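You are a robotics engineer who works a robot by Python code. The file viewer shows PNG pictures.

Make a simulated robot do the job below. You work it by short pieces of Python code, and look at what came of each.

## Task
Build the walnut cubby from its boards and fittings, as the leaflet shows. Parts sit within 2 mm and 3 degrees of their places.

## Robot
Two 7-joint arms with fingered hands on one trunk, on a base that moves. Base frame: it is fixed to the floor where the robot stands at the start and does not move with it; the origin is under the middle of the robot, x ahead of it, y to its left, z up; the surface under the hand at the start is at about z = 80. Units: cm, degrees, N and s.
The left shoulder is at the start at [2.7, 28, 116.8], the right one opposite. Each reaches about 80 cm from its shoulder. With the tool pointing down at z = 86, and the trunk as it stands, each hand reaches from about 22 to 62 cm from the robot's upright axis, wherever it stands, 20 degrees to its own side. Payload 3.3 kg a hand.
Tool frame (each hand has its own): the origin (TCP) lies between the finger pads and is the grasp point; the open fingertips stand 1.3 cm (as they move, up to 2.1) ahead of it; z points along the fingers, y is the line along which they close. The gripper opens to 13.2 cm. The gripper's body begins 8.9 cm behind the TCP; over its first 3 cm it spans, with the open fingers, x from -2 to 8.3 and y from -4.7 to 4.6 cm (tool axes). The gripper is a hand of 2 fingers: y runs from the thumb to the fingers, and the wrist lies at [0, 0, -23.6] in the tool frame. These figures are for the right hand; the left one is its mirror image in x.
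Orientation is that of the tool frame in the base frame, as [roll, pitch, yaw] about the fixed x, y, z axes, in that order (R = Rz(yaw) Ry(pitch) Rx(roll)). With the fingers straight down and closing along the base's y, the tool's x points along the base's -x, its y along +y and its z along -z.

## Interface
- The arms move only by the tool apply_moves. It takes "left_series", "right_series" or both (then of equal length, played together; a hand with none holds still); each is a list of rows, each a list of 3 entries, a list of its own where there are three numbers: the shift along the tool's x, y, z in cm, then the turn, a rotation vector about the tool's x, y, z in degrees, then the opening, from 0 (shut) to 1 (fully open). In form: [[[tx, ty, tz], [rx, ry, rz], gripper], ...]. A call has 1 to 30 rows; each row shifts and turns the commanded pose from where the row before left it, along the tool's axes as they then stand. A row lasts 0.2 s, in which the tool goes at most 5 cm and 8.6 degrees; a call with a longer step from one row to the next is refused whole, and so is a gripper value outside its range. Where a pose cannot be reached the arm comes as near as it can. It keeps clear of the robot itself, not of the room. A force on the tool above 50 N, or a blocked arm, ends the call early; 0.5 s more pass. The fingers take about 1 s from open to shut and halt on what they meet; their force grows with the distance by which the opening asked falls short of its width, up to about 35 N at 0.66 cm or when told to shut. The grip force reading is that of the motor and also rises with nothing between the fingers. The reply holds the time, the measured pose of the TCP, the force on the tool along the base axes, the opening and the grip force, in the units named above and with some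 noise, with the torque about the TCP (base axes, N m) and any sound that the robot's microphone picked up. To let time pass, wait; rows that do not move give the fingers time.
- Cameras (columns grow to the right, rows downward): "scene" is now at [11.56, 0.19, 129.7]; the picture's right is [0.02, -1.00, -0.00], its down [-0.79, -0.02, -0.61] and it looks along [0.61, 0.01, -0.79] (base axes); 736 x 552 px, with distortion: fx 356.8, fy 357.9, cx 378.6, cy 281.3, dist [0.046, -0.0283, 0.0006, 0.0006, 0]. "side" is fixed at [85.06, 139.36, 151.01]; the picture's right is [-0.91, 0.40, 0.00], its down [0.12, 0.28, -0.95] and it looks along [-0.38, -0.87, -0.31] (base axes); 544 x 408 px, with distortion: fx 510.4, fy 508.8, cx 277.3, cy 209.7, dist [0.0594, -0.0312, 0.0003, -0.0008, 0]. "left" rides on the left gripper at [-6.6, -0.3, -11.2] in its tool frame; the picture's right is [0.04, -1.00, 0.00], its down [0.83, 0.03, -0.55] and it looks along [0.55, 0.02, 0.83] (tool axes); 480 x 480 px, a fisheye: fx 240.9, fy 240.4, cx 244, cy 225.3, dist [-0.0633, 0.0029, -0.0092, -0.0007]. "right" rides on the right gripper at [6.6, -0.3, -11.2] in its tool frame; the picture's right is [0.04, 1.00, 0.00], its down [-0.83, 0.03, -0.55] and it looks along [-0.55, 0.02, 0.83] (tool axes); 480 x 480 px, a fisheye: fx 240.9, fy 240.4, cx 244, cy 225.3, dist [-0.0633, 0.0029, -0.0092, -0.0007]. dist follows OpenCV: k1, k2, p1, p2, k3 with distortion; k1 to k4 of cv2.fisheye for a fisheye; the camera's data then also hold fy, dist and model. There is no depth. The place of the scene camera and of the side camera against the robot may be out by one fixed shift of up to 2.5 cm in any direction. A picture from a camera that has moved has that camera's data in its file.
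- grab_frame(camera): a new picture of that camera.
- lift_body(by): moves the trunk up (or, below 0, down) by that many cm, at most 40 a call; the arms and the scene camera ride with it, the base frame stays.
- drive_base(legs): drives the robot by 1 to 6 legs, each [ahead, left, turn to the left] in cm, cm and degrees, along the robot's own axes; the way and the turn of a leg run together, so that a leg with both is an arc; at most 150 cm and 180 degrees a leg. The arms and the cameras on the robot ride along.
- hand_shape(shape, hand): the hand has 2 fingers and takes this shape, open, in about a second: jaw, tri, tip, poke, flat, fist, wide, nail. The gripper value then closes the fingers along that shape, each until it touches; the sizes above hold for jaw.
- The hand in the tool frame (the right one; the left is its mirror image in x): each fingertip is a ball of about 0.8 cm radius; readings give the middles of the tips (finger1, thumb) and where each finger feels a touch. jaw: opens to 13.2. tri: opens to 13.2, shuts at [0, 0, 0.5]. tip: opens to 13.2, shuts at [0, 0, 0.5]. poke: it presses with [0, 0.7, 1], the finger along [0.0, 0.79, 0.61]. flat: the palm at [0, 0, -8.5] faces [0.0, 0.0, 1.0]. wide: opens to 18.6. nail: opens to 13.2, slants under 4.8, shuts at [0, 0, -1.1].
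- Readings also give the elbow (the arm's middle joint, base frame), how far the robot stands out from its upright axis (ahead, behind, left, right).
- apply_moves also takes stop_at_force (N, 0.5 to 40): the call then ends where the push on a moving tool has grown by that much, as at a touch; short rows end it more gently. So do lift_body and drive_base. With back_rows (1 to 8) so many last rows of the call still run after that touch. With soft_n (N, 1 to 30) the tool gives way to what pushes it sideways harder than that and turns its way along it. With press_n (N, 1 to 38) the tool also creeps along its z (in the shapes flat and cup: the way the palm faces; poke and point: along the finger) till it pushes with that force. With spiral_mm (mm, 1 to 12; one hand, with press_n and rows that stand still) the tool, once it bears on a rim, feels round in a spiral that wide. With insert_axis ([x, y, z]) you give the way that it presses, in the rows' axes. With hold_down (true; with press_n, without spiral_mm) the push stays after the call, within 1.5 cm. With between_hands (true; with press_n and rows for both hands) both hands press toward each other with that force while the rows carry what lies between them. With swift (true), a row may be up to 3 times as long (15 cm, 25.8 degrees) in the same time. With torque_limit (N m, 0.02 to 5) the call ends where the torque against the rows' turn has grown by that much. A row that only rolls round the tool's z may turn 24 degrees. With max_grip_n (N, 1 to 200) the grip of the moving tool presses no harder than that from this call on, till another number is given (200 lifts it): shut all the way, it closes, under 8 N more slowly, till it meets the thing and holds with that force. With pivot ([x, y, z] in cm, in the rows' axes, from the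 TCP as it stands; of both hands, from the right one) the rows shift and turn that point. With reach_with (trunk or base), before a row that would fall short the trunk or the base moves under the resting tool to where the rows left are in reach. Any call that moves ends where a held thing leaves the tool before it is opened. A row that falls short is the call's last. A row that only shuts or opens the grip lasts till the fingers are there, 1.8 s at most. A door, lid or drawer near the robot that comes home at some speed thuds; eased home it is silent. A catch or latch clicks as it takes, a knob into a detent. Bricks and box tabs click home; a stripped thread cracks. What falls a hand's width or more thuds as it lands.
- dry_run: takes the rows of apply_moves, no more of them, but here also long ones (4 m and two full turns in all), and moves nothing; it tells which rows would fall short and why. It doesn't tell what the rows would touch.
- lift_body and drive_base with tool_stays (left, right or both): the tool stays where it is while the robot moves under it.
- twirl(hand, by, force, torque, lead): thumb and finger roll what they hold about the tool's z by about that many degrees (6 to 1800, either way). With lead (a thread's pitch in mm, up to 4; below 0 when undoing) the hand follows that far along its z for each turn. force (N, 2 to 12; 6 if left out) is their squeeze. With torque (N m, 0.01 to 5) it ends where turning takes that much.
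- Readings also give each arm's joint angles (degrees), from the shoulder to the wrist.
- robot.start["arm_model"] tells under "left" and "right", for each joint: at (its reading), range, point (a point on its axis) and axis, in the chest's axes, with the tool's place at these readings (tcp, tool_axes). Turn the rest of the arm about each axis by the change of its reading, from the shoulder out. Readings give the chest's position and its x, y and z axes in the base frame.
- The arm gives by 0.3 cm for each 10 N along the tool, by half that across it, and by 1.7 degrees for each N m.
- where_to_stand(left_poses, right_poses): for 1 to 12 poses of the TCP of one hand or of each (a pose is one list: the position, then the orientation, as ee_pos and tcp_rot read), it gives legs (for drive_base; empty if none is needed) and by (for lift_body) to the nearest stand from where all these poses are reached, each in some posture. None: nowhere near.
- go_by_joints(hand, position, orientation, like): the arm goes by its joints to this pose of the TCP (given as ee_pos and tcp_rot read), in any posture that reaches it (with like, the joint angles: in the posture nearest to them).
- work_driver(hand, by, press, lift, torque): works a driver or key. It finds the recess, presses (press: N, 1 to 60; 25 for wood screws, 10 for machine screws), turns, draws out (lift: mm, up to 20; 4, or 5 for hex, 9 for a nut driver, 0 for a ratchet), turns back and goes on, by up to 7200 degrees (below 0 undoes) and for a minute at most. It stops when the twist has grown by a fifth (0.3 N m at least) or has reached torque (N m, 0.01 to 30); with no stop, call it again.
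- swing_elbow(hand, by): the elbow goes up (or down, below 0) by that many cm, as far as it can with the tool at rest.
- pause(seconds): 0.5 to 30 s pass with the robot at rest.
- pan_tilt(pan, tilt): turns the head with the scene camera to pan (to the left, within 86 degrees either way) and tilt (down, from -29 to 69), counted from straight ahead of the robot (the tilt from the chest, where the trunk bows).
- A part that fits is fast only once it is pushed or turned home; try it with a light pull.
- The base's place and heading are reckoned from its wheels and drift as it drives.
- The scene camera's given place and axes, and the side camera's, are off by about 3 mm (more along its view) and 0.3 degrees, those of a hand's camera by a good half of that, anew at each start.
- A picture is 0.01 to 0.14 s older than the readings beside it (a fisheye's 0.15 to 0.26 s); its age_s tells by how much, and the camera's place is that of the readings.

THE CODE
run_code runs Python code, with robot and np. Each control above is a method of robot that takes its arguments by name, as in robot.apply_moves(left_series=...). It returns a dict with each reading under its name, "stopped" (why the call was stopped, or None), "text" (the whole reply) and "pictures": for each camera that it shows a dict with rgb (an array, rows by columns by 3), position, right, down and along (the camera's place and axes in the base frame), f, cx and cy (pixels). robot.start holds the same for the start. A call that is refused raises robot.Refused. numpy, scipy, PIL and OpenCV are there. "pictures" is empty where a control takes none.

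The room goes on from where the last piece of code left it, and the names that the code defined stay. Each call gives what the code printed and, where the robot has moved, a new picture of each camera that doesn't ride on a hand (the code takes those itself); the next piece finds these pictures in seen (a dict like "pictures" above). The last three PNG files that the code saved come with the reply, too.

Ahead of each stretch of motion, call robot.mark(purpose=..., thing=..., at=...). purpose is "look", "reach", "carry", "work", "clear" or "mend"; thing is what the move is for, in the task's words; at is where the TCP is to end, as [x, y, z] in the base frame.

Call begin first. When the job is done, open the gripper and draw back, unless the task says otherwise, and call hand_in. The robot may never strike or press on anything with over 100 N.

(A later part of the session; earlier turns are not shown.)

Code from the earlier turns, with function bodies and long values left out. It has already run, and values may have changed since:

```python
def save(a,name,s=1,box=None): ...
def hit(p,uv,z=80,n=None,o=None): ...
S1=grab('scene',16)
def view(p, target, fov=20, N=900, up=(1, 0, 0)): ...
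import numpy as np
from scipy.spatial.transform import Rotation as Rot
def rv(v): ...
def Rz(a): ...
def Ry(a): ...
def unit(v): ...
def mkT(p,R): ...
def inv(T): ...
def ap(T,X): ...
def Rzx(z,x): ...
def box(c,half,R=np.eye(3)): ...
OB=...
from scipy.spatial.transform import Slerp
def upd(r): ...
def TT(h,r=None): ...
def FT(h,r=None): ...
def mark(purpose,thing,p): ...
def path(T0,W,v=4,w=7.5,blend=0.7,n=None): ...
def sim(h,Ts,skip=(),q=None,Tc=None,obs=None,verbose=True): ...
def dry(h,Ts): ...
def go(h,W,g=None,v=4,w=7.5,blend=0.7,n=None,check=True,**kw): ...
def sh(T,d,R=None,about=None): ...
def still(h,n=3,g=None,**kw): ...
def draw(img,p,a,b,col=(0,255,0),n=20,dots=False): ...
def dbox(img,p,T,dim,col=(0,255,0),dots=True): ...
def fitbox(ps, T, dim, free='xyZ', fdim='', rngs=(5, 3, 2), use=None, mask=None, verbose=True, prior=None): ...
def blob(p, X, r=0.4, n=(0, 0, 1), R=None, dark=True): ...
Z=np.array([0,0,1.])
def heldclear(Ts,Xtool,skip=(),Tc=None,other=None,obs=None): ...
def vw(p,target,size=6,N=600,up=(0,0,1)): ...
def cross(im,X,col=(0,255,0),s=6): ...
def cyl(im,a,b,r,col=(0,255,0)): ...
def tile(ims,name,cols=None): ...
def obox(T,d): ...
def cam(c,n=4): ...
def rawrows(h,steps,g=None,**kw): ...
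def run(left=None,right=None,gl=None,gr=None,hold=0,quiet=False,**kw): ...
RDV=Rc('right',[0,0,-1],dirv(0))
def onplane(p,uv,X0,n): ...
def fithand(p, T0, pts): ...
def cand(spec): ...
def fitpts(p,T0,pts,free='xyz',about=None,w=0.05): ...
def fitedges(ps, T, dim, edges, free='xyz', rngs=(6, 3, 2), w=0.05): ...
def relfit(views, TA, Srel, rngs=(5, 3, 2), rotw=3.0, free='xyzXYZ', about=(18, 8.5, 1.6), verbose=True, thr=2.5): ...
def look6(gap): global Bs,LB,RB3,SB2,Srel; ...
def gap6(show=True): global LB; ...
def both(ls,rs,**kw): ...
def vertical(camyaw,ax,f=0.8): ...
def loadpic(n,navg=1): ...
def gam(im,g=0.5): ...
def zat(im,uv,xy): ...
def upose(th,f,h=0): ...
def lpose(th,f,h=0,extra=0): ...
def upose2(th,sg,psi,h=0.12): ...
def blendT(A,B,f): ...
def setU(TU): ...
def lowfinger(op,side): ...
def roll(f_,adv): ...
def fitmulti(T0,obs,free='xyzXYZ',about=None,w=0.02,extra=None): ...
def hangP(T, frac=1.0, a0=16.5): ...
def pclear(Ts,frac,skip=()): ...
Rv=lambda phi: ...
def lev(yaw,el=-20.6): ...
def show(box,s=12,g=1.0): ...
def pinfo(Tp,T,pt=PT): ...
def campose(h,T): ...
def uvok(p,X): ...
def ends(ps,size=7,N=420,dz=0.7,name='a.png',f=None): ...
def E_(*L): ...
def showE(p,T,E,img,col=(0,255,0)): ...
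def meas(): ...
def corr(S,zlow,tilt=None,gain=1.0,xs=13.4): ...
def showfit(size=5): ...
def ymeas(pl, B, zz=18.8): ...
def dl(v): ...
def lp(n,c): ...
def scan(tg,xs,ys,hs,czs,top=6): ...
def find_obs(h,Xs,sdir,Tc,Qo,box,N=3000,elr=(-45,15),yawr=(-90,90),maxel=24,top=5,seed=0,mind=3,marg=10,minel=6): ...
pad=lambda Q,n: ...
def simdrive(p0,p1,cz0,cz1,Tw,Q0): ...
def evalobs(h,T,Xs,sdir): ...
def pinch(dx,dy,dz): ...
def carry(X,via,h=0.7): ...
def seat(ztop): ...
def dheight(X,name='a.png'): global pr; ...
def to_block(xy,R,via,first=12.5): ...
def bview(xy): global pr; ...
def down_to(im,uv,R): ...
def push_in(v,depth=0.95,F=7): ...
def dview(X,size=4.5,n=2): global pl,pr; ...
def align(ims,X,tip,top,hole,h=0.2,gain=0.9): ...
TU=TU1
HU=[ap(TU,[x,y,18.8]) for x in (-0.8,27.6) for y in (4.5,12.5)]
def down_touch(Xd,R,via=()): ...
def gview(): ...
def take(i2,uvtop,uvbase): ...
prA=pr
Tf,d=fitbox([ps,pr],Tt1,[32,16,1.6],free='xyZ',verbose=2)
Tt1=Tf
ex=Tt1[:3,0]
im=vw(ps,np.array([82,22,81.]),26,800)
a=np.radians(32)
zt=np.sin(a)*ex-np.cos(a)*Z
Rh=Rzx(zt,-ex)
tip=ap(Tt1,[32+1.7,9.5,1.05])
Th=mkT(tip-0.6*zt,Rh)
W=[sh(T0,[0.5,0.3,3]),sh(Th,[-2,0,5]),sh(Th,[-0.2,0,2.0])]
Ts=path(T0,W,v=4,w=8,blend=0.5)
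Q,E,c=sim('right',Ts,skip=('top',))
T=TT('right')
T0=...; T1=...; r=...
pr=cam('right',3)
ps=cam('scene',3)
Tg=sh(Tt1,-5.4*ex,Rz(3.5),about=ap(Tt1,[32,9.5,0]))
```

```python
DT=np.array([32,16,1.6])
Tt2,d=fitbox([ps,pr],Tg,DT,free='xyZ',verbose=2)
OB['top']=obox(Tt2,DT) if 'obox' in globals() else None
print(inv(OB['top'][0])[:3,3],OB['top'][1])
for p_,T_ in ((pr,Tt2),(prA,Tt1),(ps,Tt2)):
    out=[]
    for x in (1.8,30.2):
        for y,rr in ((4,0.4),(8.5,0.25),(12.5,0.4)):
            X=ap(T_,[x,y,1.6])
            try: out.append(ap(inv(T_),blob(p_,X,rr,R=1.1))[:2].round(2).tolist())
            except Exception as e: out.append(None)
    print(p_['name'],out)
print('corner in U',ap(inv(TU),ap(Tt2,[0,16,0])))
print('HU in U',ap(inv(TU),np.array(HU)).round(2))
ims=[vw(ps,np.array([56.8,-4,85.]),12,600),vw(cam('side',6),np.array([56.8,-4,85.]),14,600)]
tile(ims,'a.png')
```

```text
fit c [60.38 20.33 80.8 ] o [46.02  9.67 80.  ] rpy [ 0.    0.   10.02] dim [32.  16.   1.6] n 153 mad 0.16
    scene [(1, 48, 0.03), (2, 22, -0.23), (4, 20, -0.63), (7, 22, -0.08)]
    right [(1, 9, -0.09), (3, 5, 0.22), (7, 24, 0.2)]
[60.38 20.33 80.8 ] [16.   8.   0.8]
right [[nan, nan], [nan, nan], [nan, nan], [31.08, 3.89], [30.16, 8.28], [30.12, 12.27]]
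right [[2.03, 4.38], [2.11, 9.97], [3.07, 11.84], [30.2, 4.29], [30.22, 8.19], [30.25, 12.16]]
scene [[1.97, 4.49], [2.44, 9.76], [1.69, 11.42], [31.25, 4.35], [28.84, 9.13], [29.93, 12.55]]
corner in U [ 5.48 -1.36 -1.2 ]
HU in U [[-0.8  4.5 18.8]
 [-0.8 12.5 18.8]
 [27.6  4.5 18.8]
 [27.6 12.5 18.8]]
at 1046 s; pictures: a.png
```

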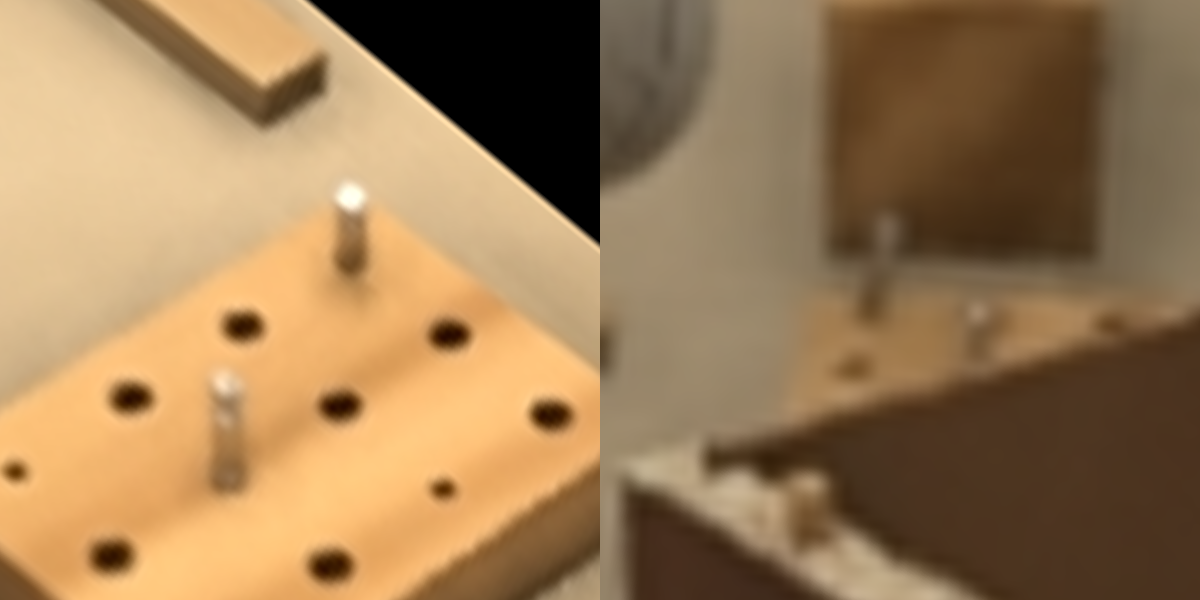

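```python
T0=TT('right');ex=Tt2[:3,0];B2=np.array([58.3,-7.0,83.15]);B1=np.array([55.4,-1.1,83.15])
Tg=mkT([B2[0]-0.2,B2[1]+0.2,89.3],Rv(-135))
W=[sh(T0,0.5*ex+1.0*Z),sh(T0,[0,-0.5,4.5]),mkT([66,7,92],Slerp([0,1],Rot.from_matrix([T0[:3,:3],Rv(-135)]))(0.65).as_matrix()),sh(Tg,[0.5,1,2.5]),Tg]
Ts=path(T0,W,v=4,w=8,blend=0.4);Q,E,c=sim('right',Ts,skip=('top',));heldclear(Ts[2:],np.array([[0,5.3,0.6],[0,-5.3,0.6]]));print(dry('right',Ts).split('\n')[0])
mark("mend","leaning bolt",Tg[:3,3])
r=run(right=Ts,gr=[0.72]*3+[0.27],hold=1)
pr=cam('right',3);ps=cam('scene',3)
ims=[vw(pr,B2+1.7*Z,7,700,up=-TT('right')[:3,0]),vw(pr,B1+1.7*Z,7,700,up=-TT('right')[:3,0])]
for im,B in zip(ims,(B2,B1)): cyl(im,B,B+3.4*Z,0.35)
tile(ims,'a.png');save(pr,'b.png')
```

```text
sim right n 13 err 0.0@1 clear 5.5 table@0 margin 18 j5@10 qend [  77.   96. -107.   95.  -60.   -1.   -8.]
held {'block': (5.5, 10), 'top': (5.0, 0), 'bolt1': (2.7, 10), 'bolt2': (4.0, 10)}
every row is in reach
t 1049.7 stopped: None chest z 130.73 {}
  right p [58.11 -6.64 89.22] z [0.0, -0.002, -1.0] y [-0.707, 0.707, -0.002] F [-0.6  1.3  0.2] M [0.05 0.   0.  ] open 3.45 gf 0.1 tips [[0.0, 2.53, 0.48], [0.02, -2.59, 0.44]] q [78, 97, -107, 96, -60, -2, -8]
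at 1050 s; pictures: scene, side, a.png, b.png
```

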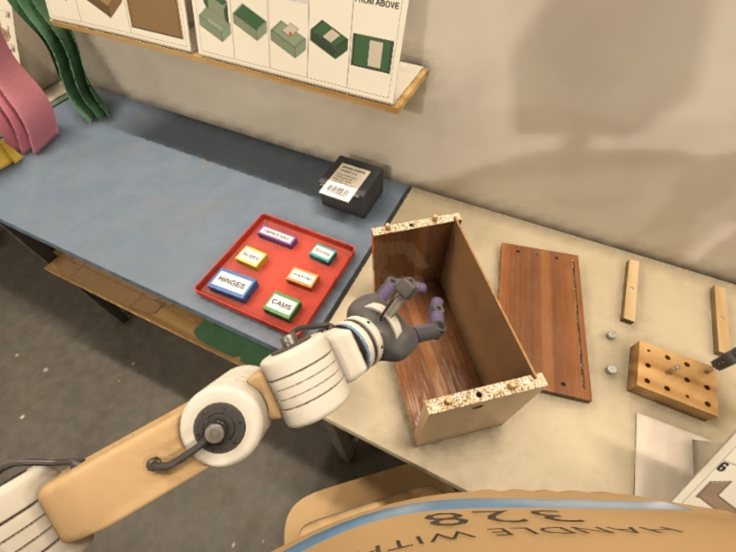

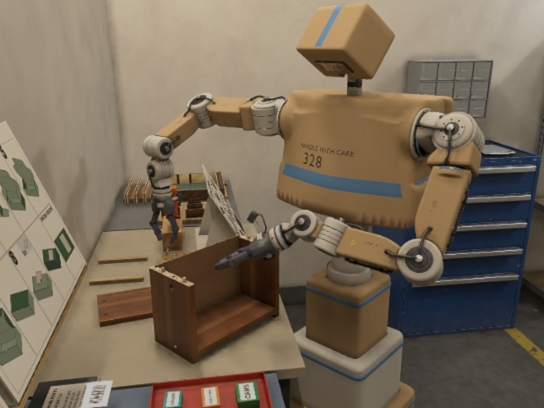

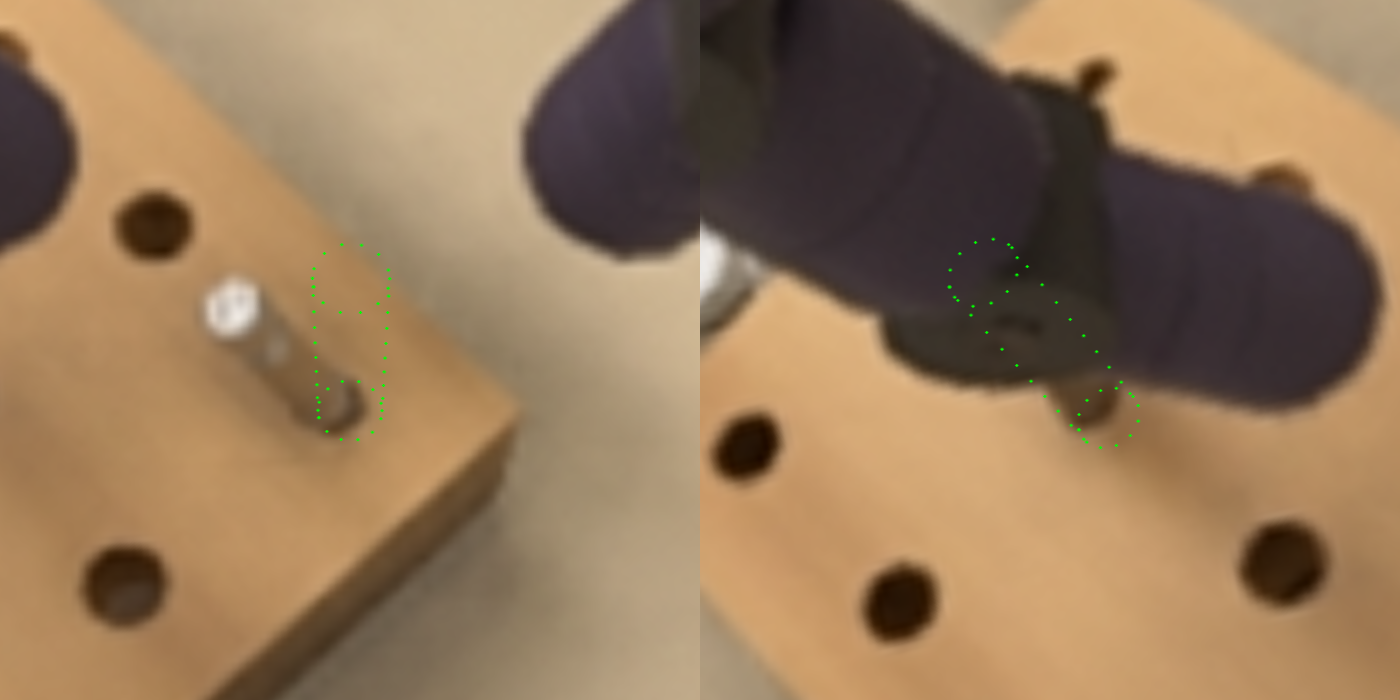

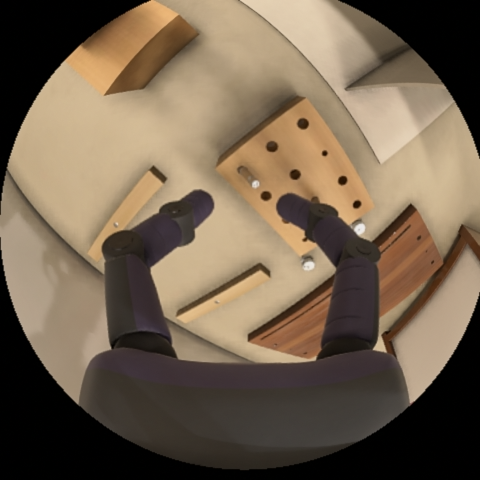

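```python
def tri(obs):
    A=np.zeros((3,3));b=np.zeros(3);L=[]
    for im,uv in obs:
        o=np.array(im['position']);d=unit(hit(im,uv,n=np.array(im['along']),o=o+np.array(im['along'])*10)-o);M=np.eye(3)-np.outer(d,d);A+=M;b+=M@o;L.append((o,M))
    X=np.linalg.solve(A,b);print('tri',X.round(2),'res',[round(float(np.linalg.norm(M@(X-o))),2) for o,M in L]);return X
imR=vw(pr,B2+1.7*Z,7,700,up=-TT('right')[:3,0]);imS=vw(ps,B2+1.7*Z,9,700)
print(hit(imR,(337,404),83.15),hit(imR,(233,308),86.3))
holes=[(153,226),(125,585)]
print([hit(imR,u,83.15).round(2) for u in holes])
cyl(imS,B2,B2+3.4*Z,0.35);save(imS,'a.png')
```

```text
[58.25 -6.85 83.15] [57.4  -6.37 86.3 ]
[array([58.3 , -3.83, 83.15]), array([55.25, -6.72, 83.15])]
at 1050 s; pictures: a.png
```

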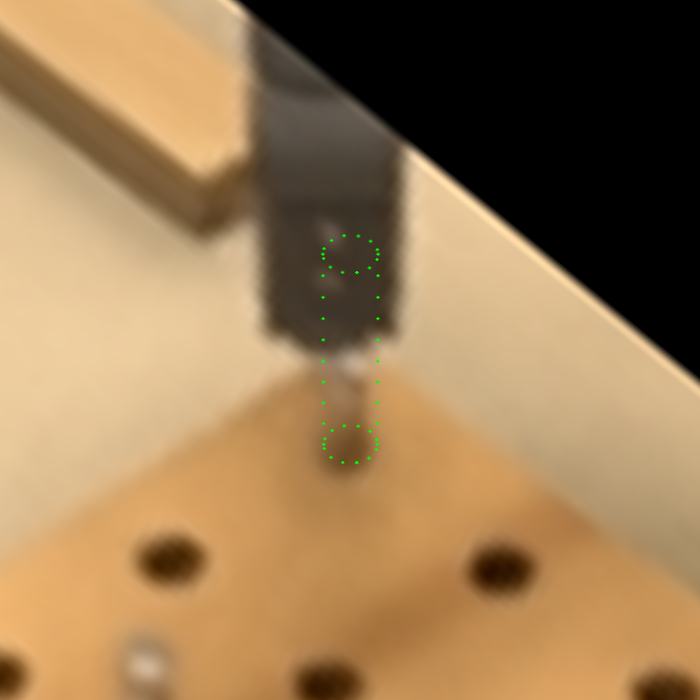

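```python
B2=np.array([58.25,-6.85,83.15])
Tg=mkT([B2[0],B2[1],85.7],Rv(-120));mark("mend","leaning bolt",Tg[:3,3])
r=go('right',Tg,v=1.5,w=6,hold=1,check=False,quiet=True)
p1=cam('right',2)
r=still('right',1,g=0,max_grip_n=6);r=upd(robot.pause(seconds=0.5));print(r.get('right_touch'),r['right_opening'],r['right_grip_force'],r['right_fingertips'],FT('right')[0].round(1))
pr=cam('right',3)
ims=[vw(p_,B2+1.7*Z,6,700,up=-TT('right')[:3,0]) for p_ in (p1,pr)]
for im in ims: cyl(im,B2,B2+3.3*Z,0.3)
tile(ims,'a.png')
```

```text
t 1052.8 stopped: None chest z 130.73 {'left_mean force': [0.1, 0.13, -0.05], 'right_mean force': [-0.07, 0.01, 0.09]}
  right p [58.16 -6.93 85.83] z [0.001, -0.005, -1.0] y [-0.866, 0.5, -0.003] F [-0.2 -0.2  1.2] M [-0.04 -0.03  0.02] open 0.0 gf 3.3 tips [[0.04, 0.36, 0.36], [-0.05, -0.69, 0.41]] q [72, 92, -112, 92, -50, -1, -23]
None 0.0 2.9 [[0.04, 0.36, 0.36], [-0.05, -0.69, 0.41]] [ 0.1 -1.2 -0.4]
at 1053 s; pictures: scene, side, a.png
```

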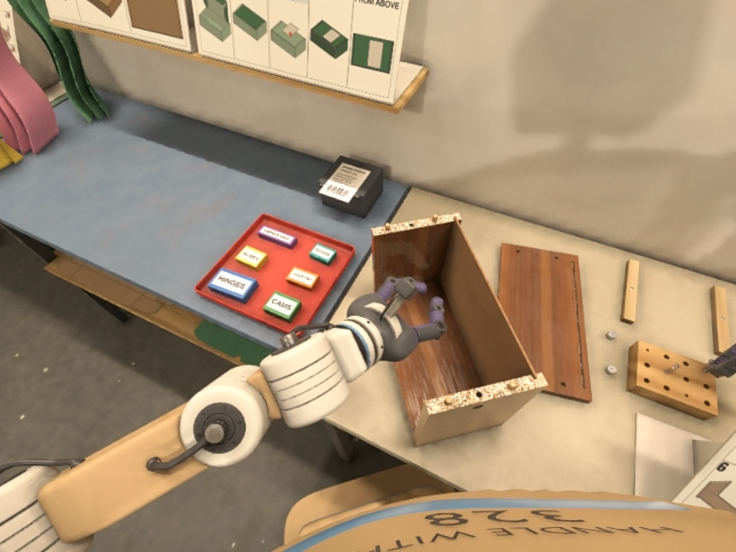

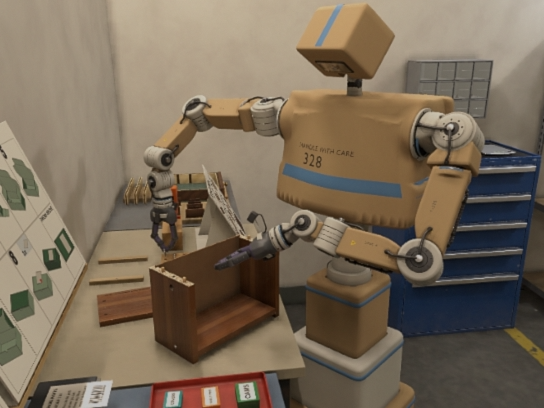

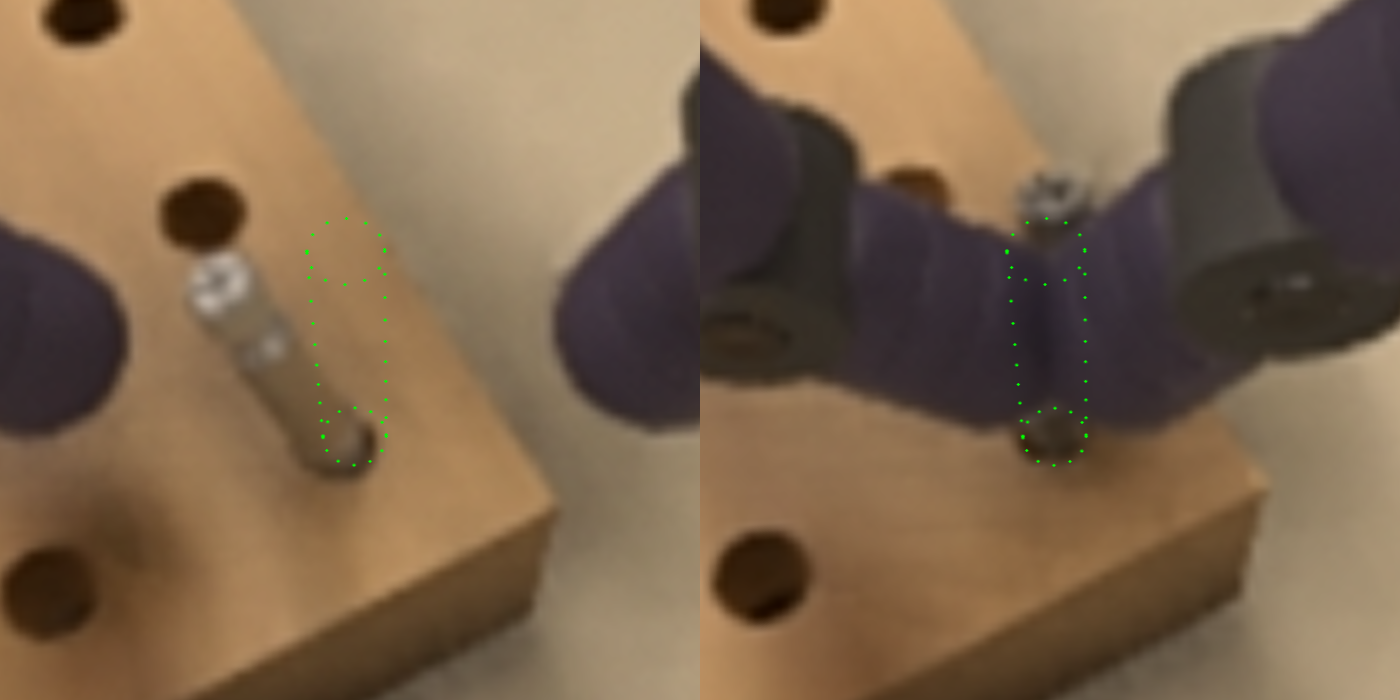

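```python
r=still('right',2,g=0.16,quiet=True);r=upd(robot.pause(seconds=0.5))
pr=cam('right',3);ps=cam('scene',3)
imR=vw(pr,B2+1.7*Z,6,700,up=-TT('right')[:3,0]);imS=vw(ps,B2+1.7*Z,9,700)
for im in (imR,imS): cyl(im,B2,B2+3.3*Z,0.3)
tile([imR,imS],'a.png');print(r['right_fingertips'],TT('right')[:3,3])
```

```text
[[-0.05, 1.77, 0.49], [0.02, -1.91, 0.44]] [58.17 -6.9  85.83]
at 1055 s; pictures: scene, side, a.png
```

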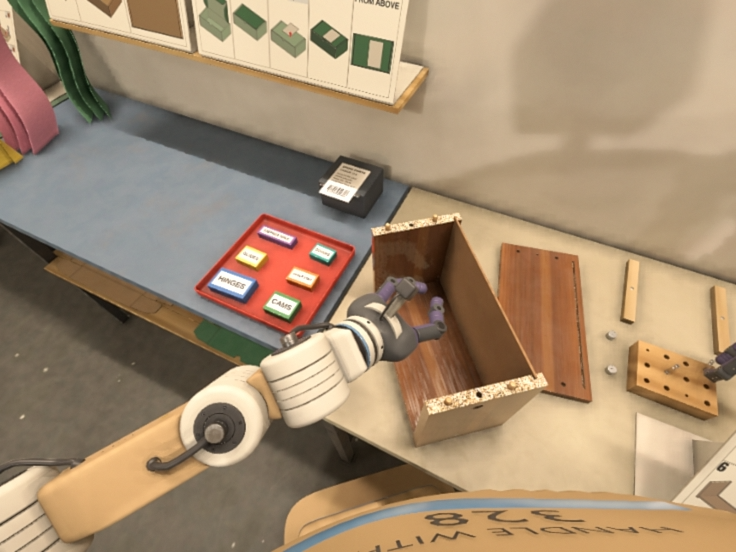

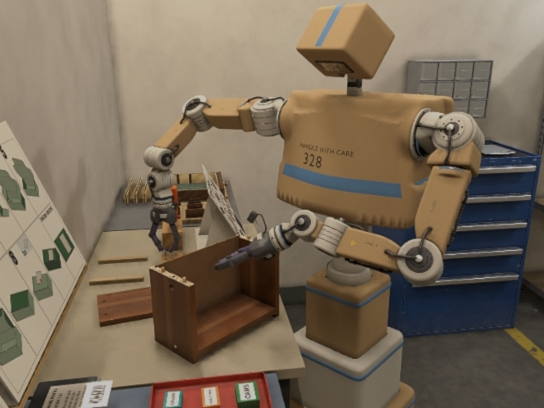

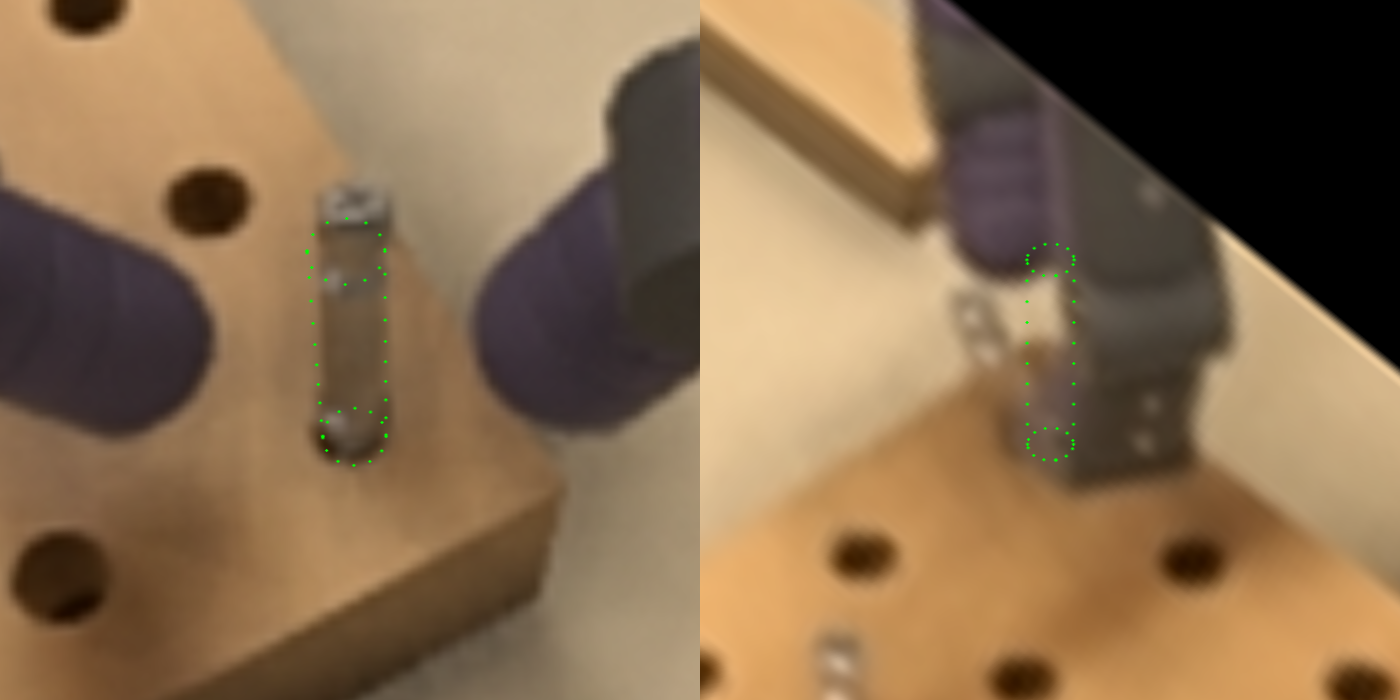

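```python
Xh=tri([(imR,(354,200)),(imS,(268,300))])
Xb=hit(imR,(350,432),83.15);print(Xb, np.linalg.norm(Xh-Xb), np.degrees(np.arccos(unit(Xh-Xb)[2])))
im1=vw(ps,B1+1.7*Z,9,700);cyl(im1,B1,B1+3.3*Z,0.3)
im2=vw(pr,B1+1.7*Z,6,700,up=-TT('right')[:3,0]);cyl(im2,B1,B1+3.3*Z,0.3)
tile([im1,im2],'a.png')
a=view(S1,[38,-18.5,95],75,1100)
# leaflet icon of the bolt
tgt=hit(a,(845,715),n=Ry(31)@[1,0,0],o=[36,-18.5,93]);save(view(S1,tgt,9,800,up=(0,0,1)),'b.png')
```

```text
tri [58.83 -6.05 85.81] res [0.08, 0.08]
[58.24 -6.8  83.15] 2.82052005374093 19.70665592270959
at 1055 s; pictures: a.png, b.png
```

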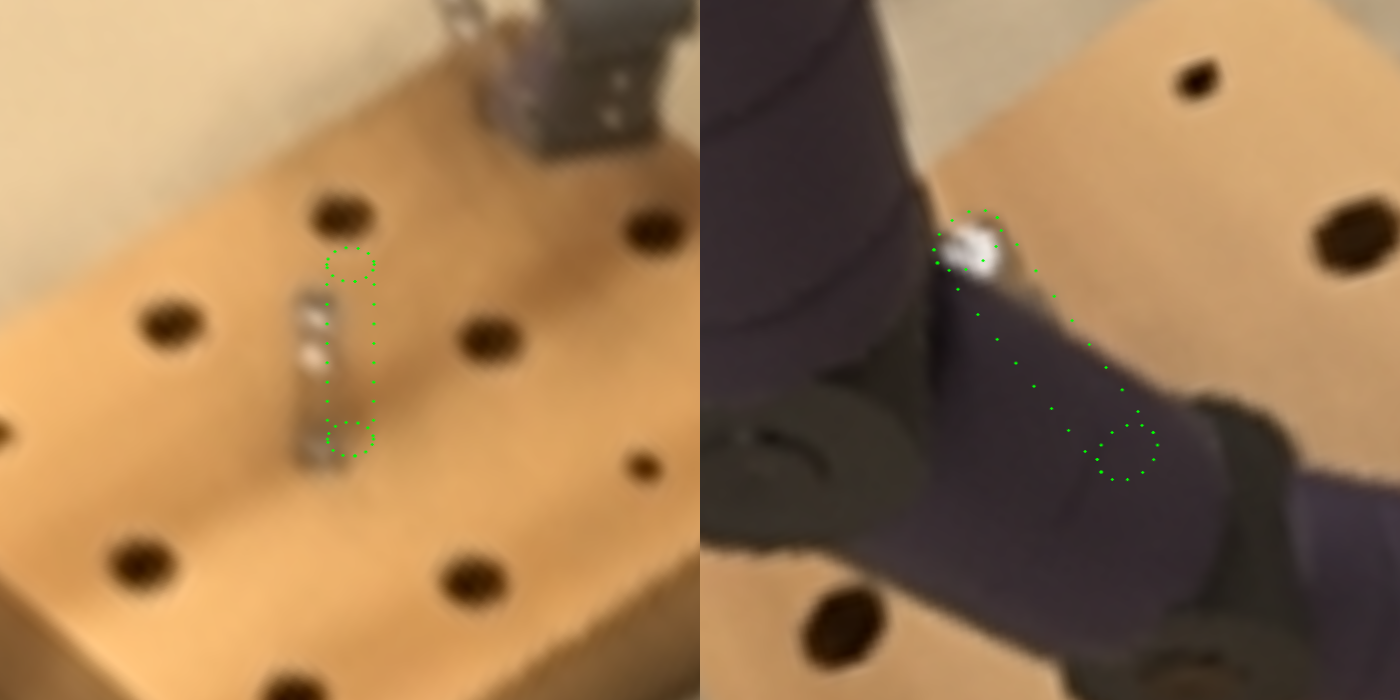

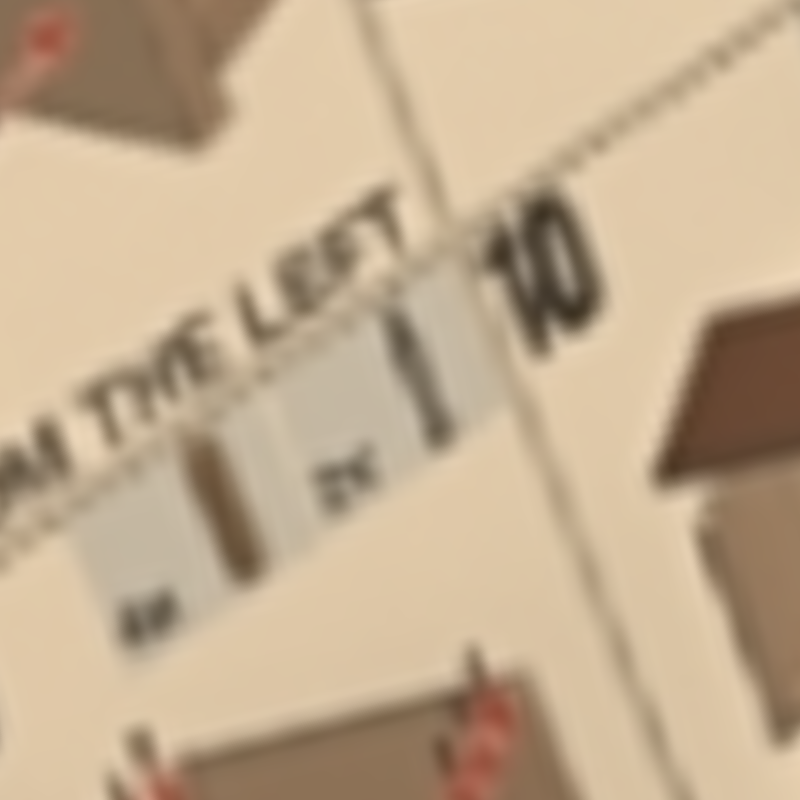

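```python
u=unit(Xh-Xb);Xp=Xb+u*(2.05/u[2]);T=TT('right');Tg=mkT([Xp[0],Xp[1],85.7],T[:3,:3]);print(Xp,ap(inv(T),Xp))
d=ap(inv(T),Tg[:3,3]);d[1]+=0.03
mark("mend","leaning bolt",Tg[:3,3])
rawrows('right',[d*0.5,d*0.45,[0,0,0]])
p1=cam('right',2);print(ap(inv(TT('right')),Xp))
r=still('right',1,g=0,max_grip_n=6,quiet=True);r=upd(robot.pause(seconds=0.5));print(r.get('right_touch'),r['right_opening'],r['right_grip_force'],r['right_fingertips'],FT('right')[0].round(1),TT('right')[:3,3])
pr=cam('right',3)
ims=[vw(p_,B2+1.7*Z,6,700,up=-TT('right')[:3,0]) for p_ in (p1,pr)]
for im in ims: cyl(im,Xb,Xh,0.3)
tile(ims,'a.png')
```

```text
[58.69 -6.22 85.2 ] [-0.85 -0.12  0.63]
[-0.    0.09  0.47]
[[-0.02, 0.22, 0.48], [-0.05, -0.28, 0.39]] 0.35 6.4 [[0.06, 0.84, 0.55], [-0.01, -0.92, 0.31]] [-0.1 -0.2 -0.3] [58.75 -6.29 85.68]
at 1058 s; pictures: scene, side, a.png
```

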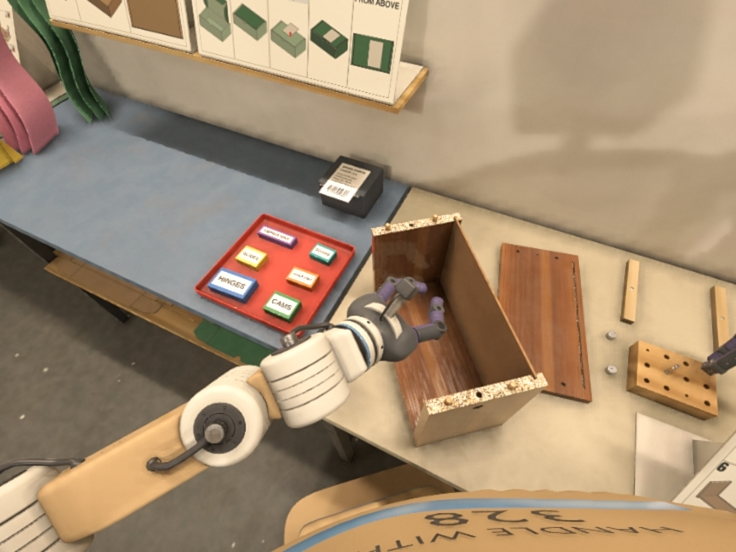

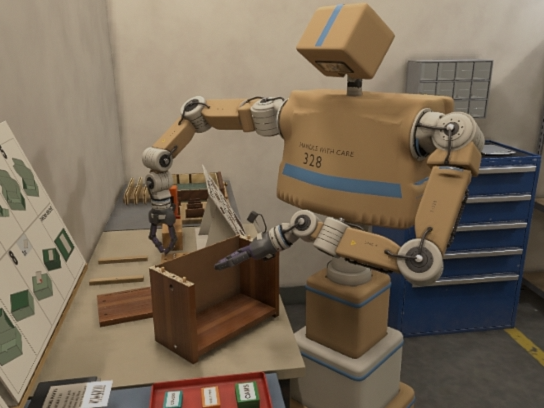

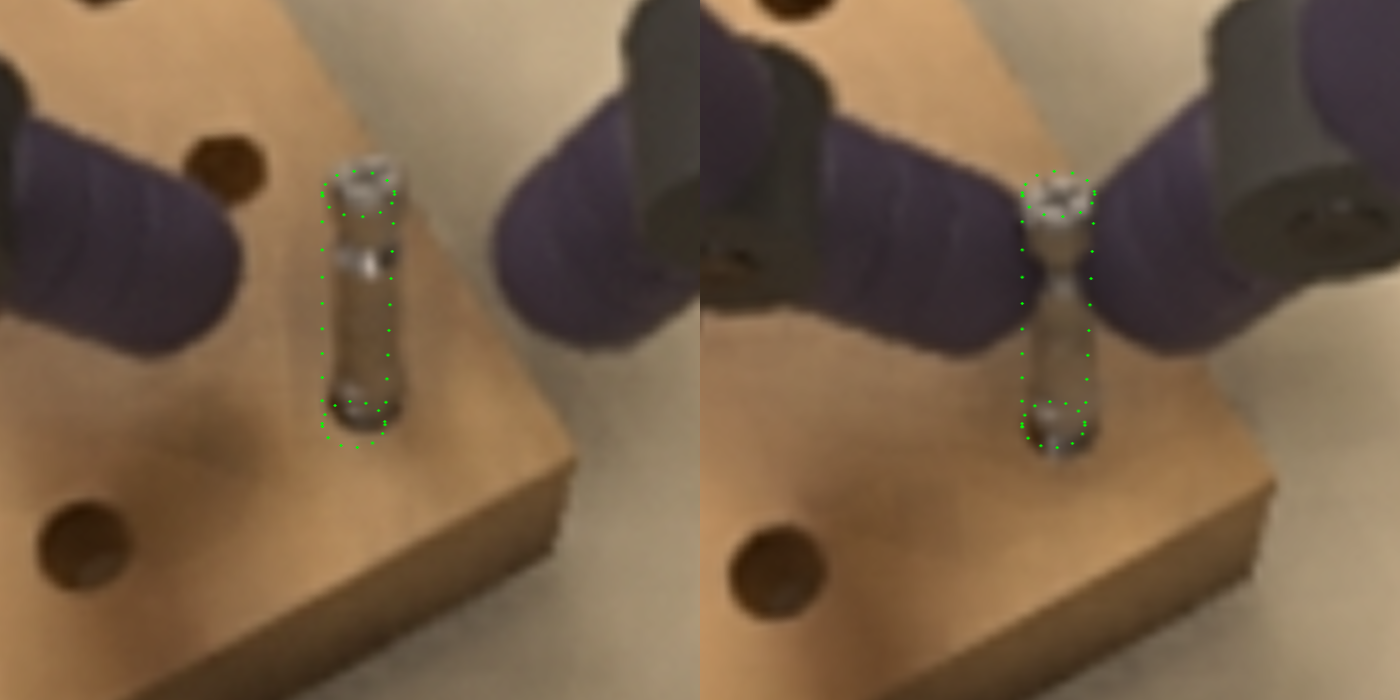

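```python
T=TT('right');PP=np.array([-0.03,-0.03,0.44]);P0=ap(T,PP);ax=unit(np.cross(u,Z))
Rn=rv(ax*11)@T[:3,:3];Tg=mkT(np.array([58.25,-6.83,P0[2]+0.08])-Rn@PP,Rn)
Ts=path(T,[Tg],n=6);sim('right',Ts)
r=run(right=Ts,hold=2,stop_at_force=4,quiet=True);print(r['stopped'],r.get('right_touch'),FT('right')[0].round(1),ap(TT('right'),PP))
pr=cam('right',3);ps=cam('scene',3)
imR=vw(pr,B2+1.7*Z,6,700,up=-TT('right')[:3,0]);imS=vw(ps,B2+1.7*Z,9,700)
for im in (imR,imS): cyl(im,B2,B2+3.0*Z,0.3)
tile([imR,imS],'a.png')
```

```text
sim right n 6 err 0.0@0 clear 3.1 bolt1@0 margin 31 j3@5 qend [  70.   99. -116.   95.  -33.    3.  -27.]
None [[0.06, 0.26, 0.46], [0.0, -0.22, 0.42]] [0.3 0.6 0.8] [58.18 -6.75 85.29]
at 1060 s; pictures: scene, side, a.png
```

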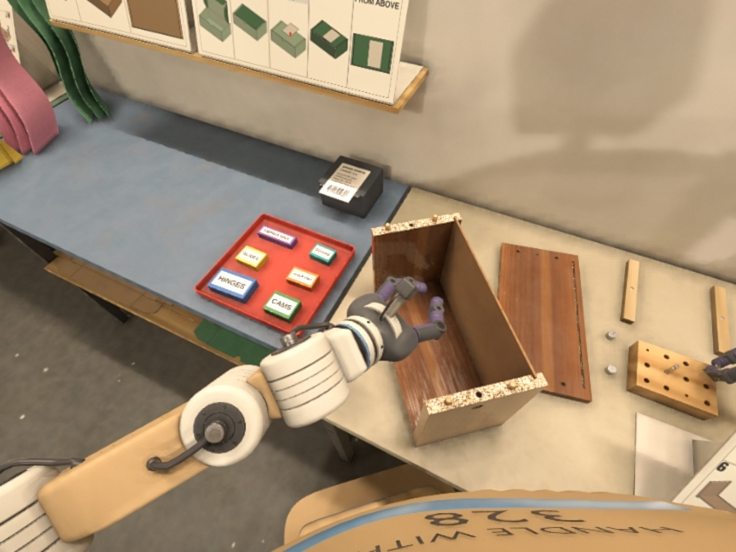

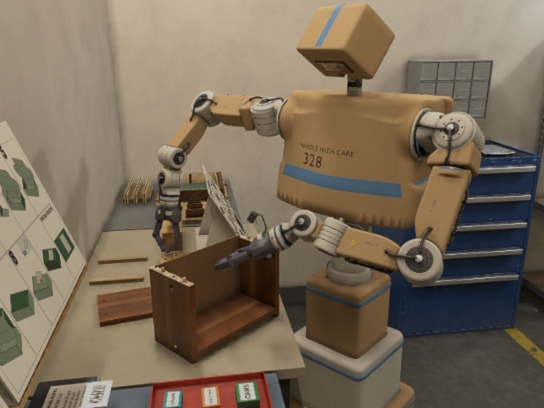

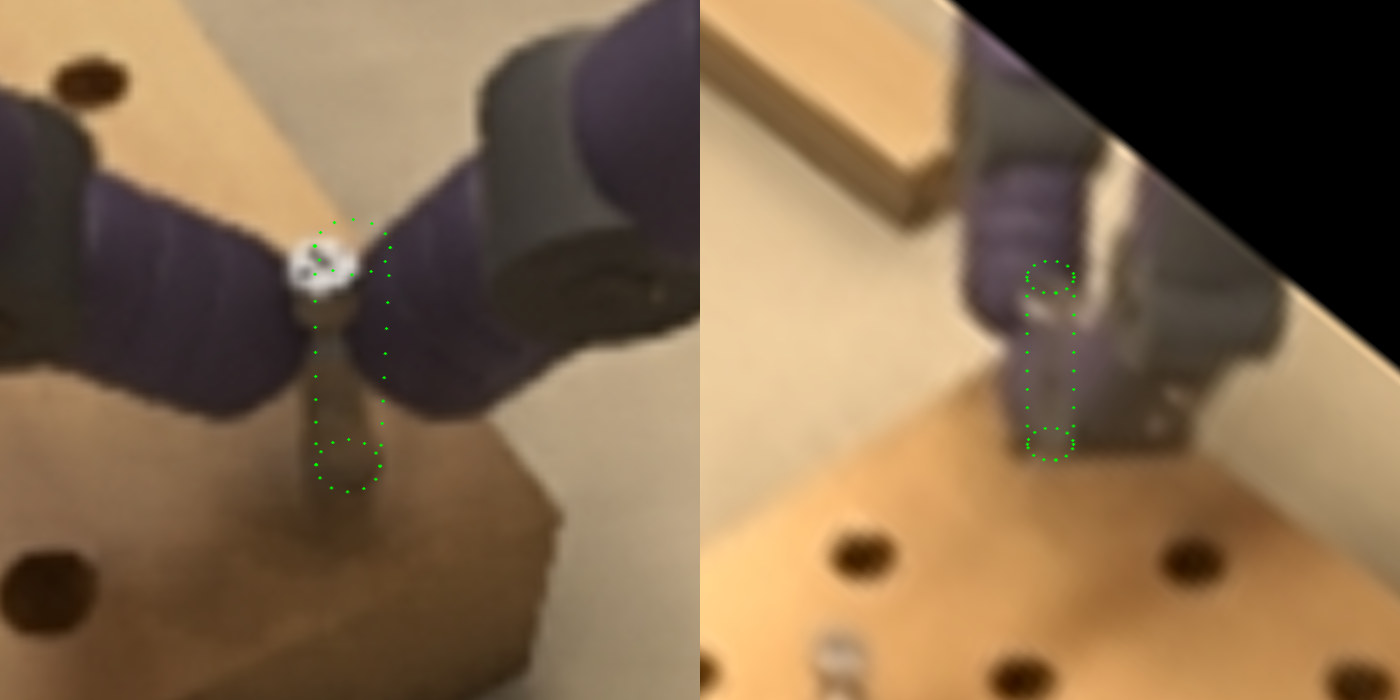

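```python
T=TT('right');d=T[:3,:3].T@np.array([0.05,-0.06,-0.1])
r=rawrows('right',[d*0.5,d*0.5,[0,0,0]],stop_at_force=3);print(r['stopped'],r.get('right_touch'),FT('right')[0].round(1),ap(TT('right'),PP))
pr=cam('right',4)
imR=vw(pr,B2+1.7*Z,5,700,up=-TT('right')[:3,0]);a=imR['rgb'].astype(float);a=np.clip((a-30)*3,0,255).astype(np.uint8);imR['rgb']=a
cyl(imR,B2,B2+2.9*Z,0.3);save(imR,'a.png')
```

```text
None [[0.07, 0.25, 0.51], [-0.04, -0.3, 0.42]] [ 0.4  0.7 -0.2] [58.2  -6.82 85.12]
at 1061 s; pictures: scene, side, a.png
```

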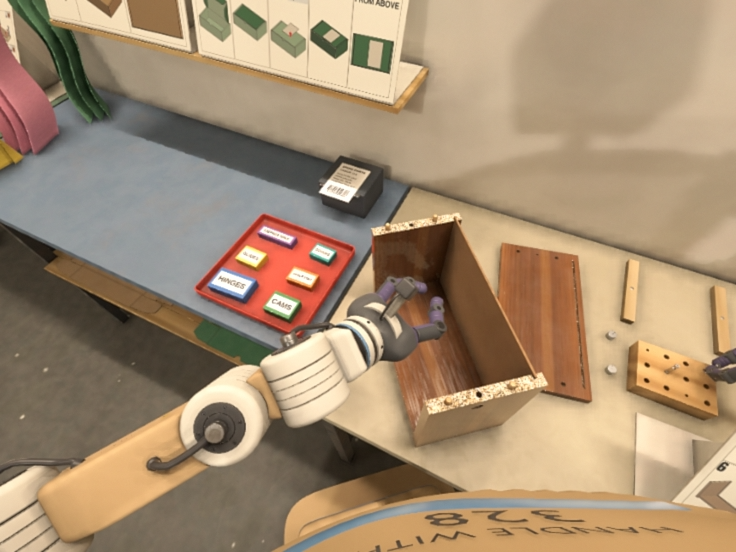

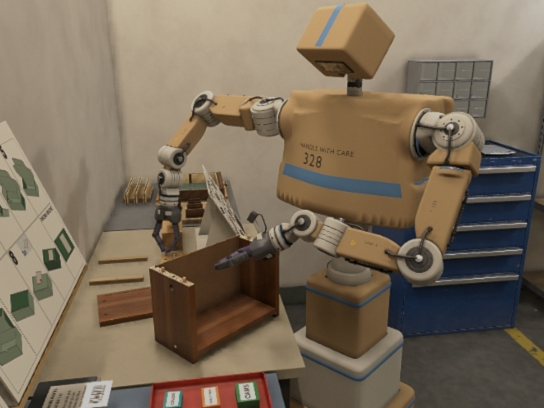

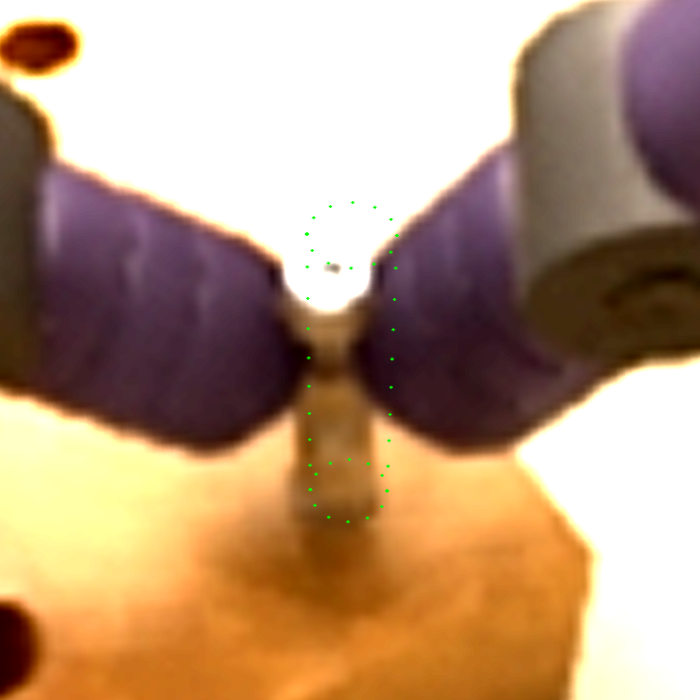

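```python
T=TT('right');d=T[:3,:3].T@np.array([0.0,0.0,-0.06])
r=rawrows('right',[d]*4,stop_at_force=2.5);print(r['stopped'],r.get('right_touch'),FT('right')[0].round(1),ap(TT('right'),PP))
r=still('right',2,g=0.2,quiet=True);r=upd(robot.pause(seconds=0.6))
pr=cam('right',3);ps=cam('scene',3)
imR=vw(pr,B2+1.7*Z,6,700,up=-TT('right')[:3,0]);imS=vw(ps,B2+1.7*Z,9,700)
for im in (imR,imS): cyl(im,B2,B2+2.75*Z,0.3)
tile([gam(imR,0.7),imS],'a.png')
```

```text
stopped in row 4 (right hand): the force on the tool changed by as much as was asked; the commanded pose now lies on the row's line, as far along as the tool got [[0.04, 0.35, 0.49], [0.02, -0.23, 0.47]] [-1.3  0.3  1.3] [58.46 -6.81 85.1 ]
at 1064 s; pictures: scene, side, a.png
```

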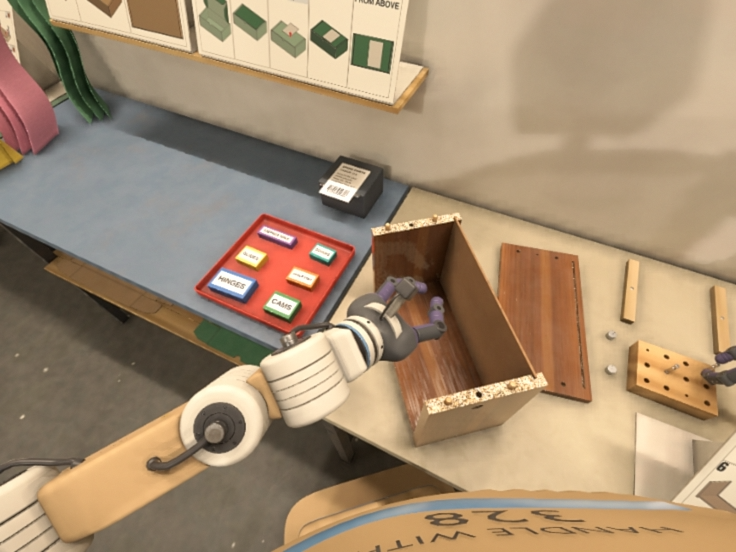

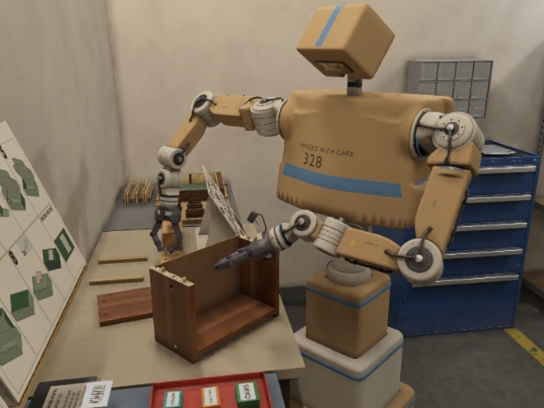

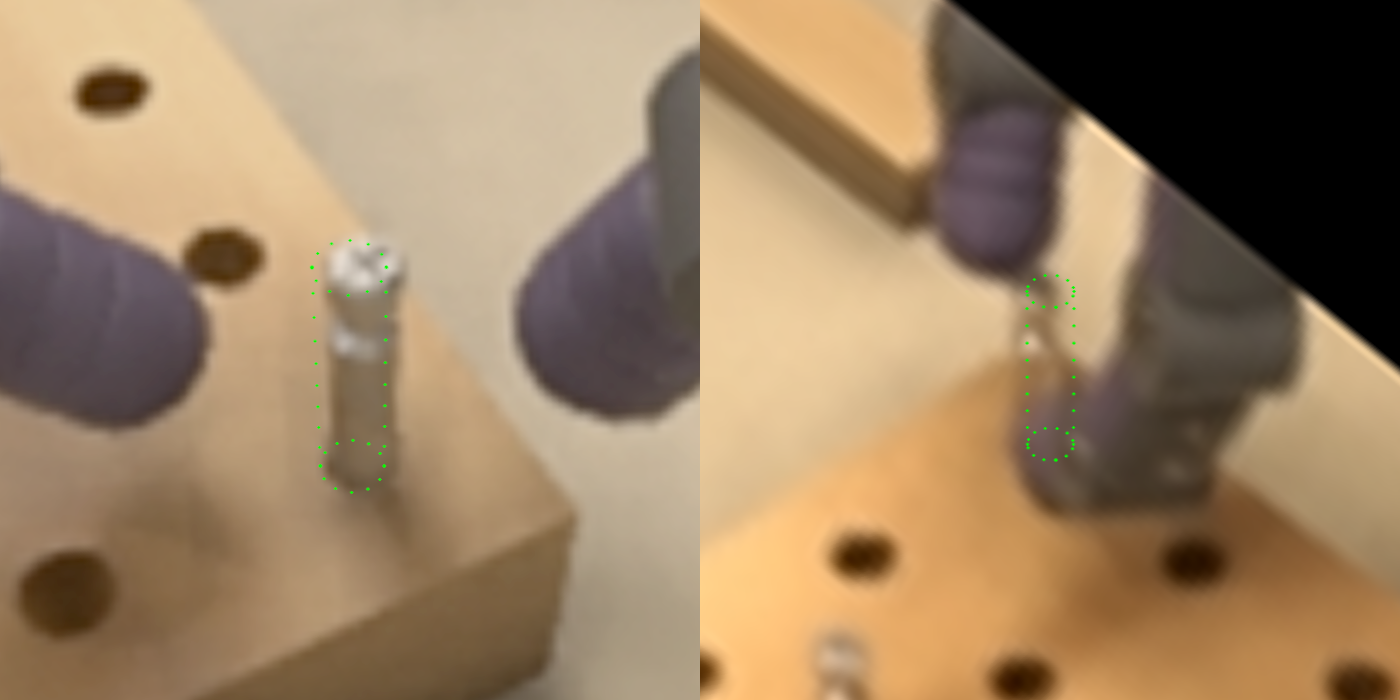

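```python
OB['bolt2']=box([58.25,-6.85,84.5],[0.4,0.4,1.5]);OB['bolt1']=box([55.3,-0.8,84.5],[0.4,0.4,1.5])
T0=TT('right');Tg=mkT([56.2,-23.7,106.5],RDV)
Sl=Slerp([0,1],Rot.from_matrix([T0[:3,:3],RDV]))
W=[sh(T0,[0,0,4]),mkT([58,-10,99],Sl(0.35).as_matrix()),mkT([57.2,-16,105.5],Sl(0.7).as_matrix()),Tg]
Ts=path(T0,W,v=4,w=8,blend=0.4);Q,E,c=sim('right',Ts);heldclear(Ts[2:],np.array([[0,3.7,0.6],[0,-3.7,0.6]]));t=dry('right',Ts).split('\n')[0];print(t)
if 'short' not in t:
    mark("reach","electric driver",np.array([56.2,-23.9,93.5]))
    r=run(right=Ts,gr=[0.2]*3+[0.43],hold=1,max_grip_n=200)
    pr=cam('right',3);im=vw(pr,np.array([56.2,-23.9,99]),20,900,up=-TT('right')[:3,0]);cross(im,[56.2,-23.9,102.4]);save(im,'a.png')
```

```text
sim right n 18 err 0.0@16 clear 2.3 drv@3 margin 1 j7@16 qend [  32.  121.  -68.   79.  -64.   31. -171.]
held {'drv': (2.4, 10), 'bolt2': (5.8, 0)}
every row is in reach
t 1068.3 stopped: None chest z 130.71 {}
  right p [ 56.03 -23.86 106.59] z [-0.003, -0.003, -1.0] y [0.0, -1.0, 0.003] F [-0.5 -0.5  0.7] M [ 0.   -0.02  0.  ] open 5.67 gf 0.1 tips [[-0.03, 3.61, 0.47], [-0.04, -3.66, 0.41]] q [26, 124, -70, 81, -56, 35, -166]
at 1068 s; pictures: scene, side, a.png
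```

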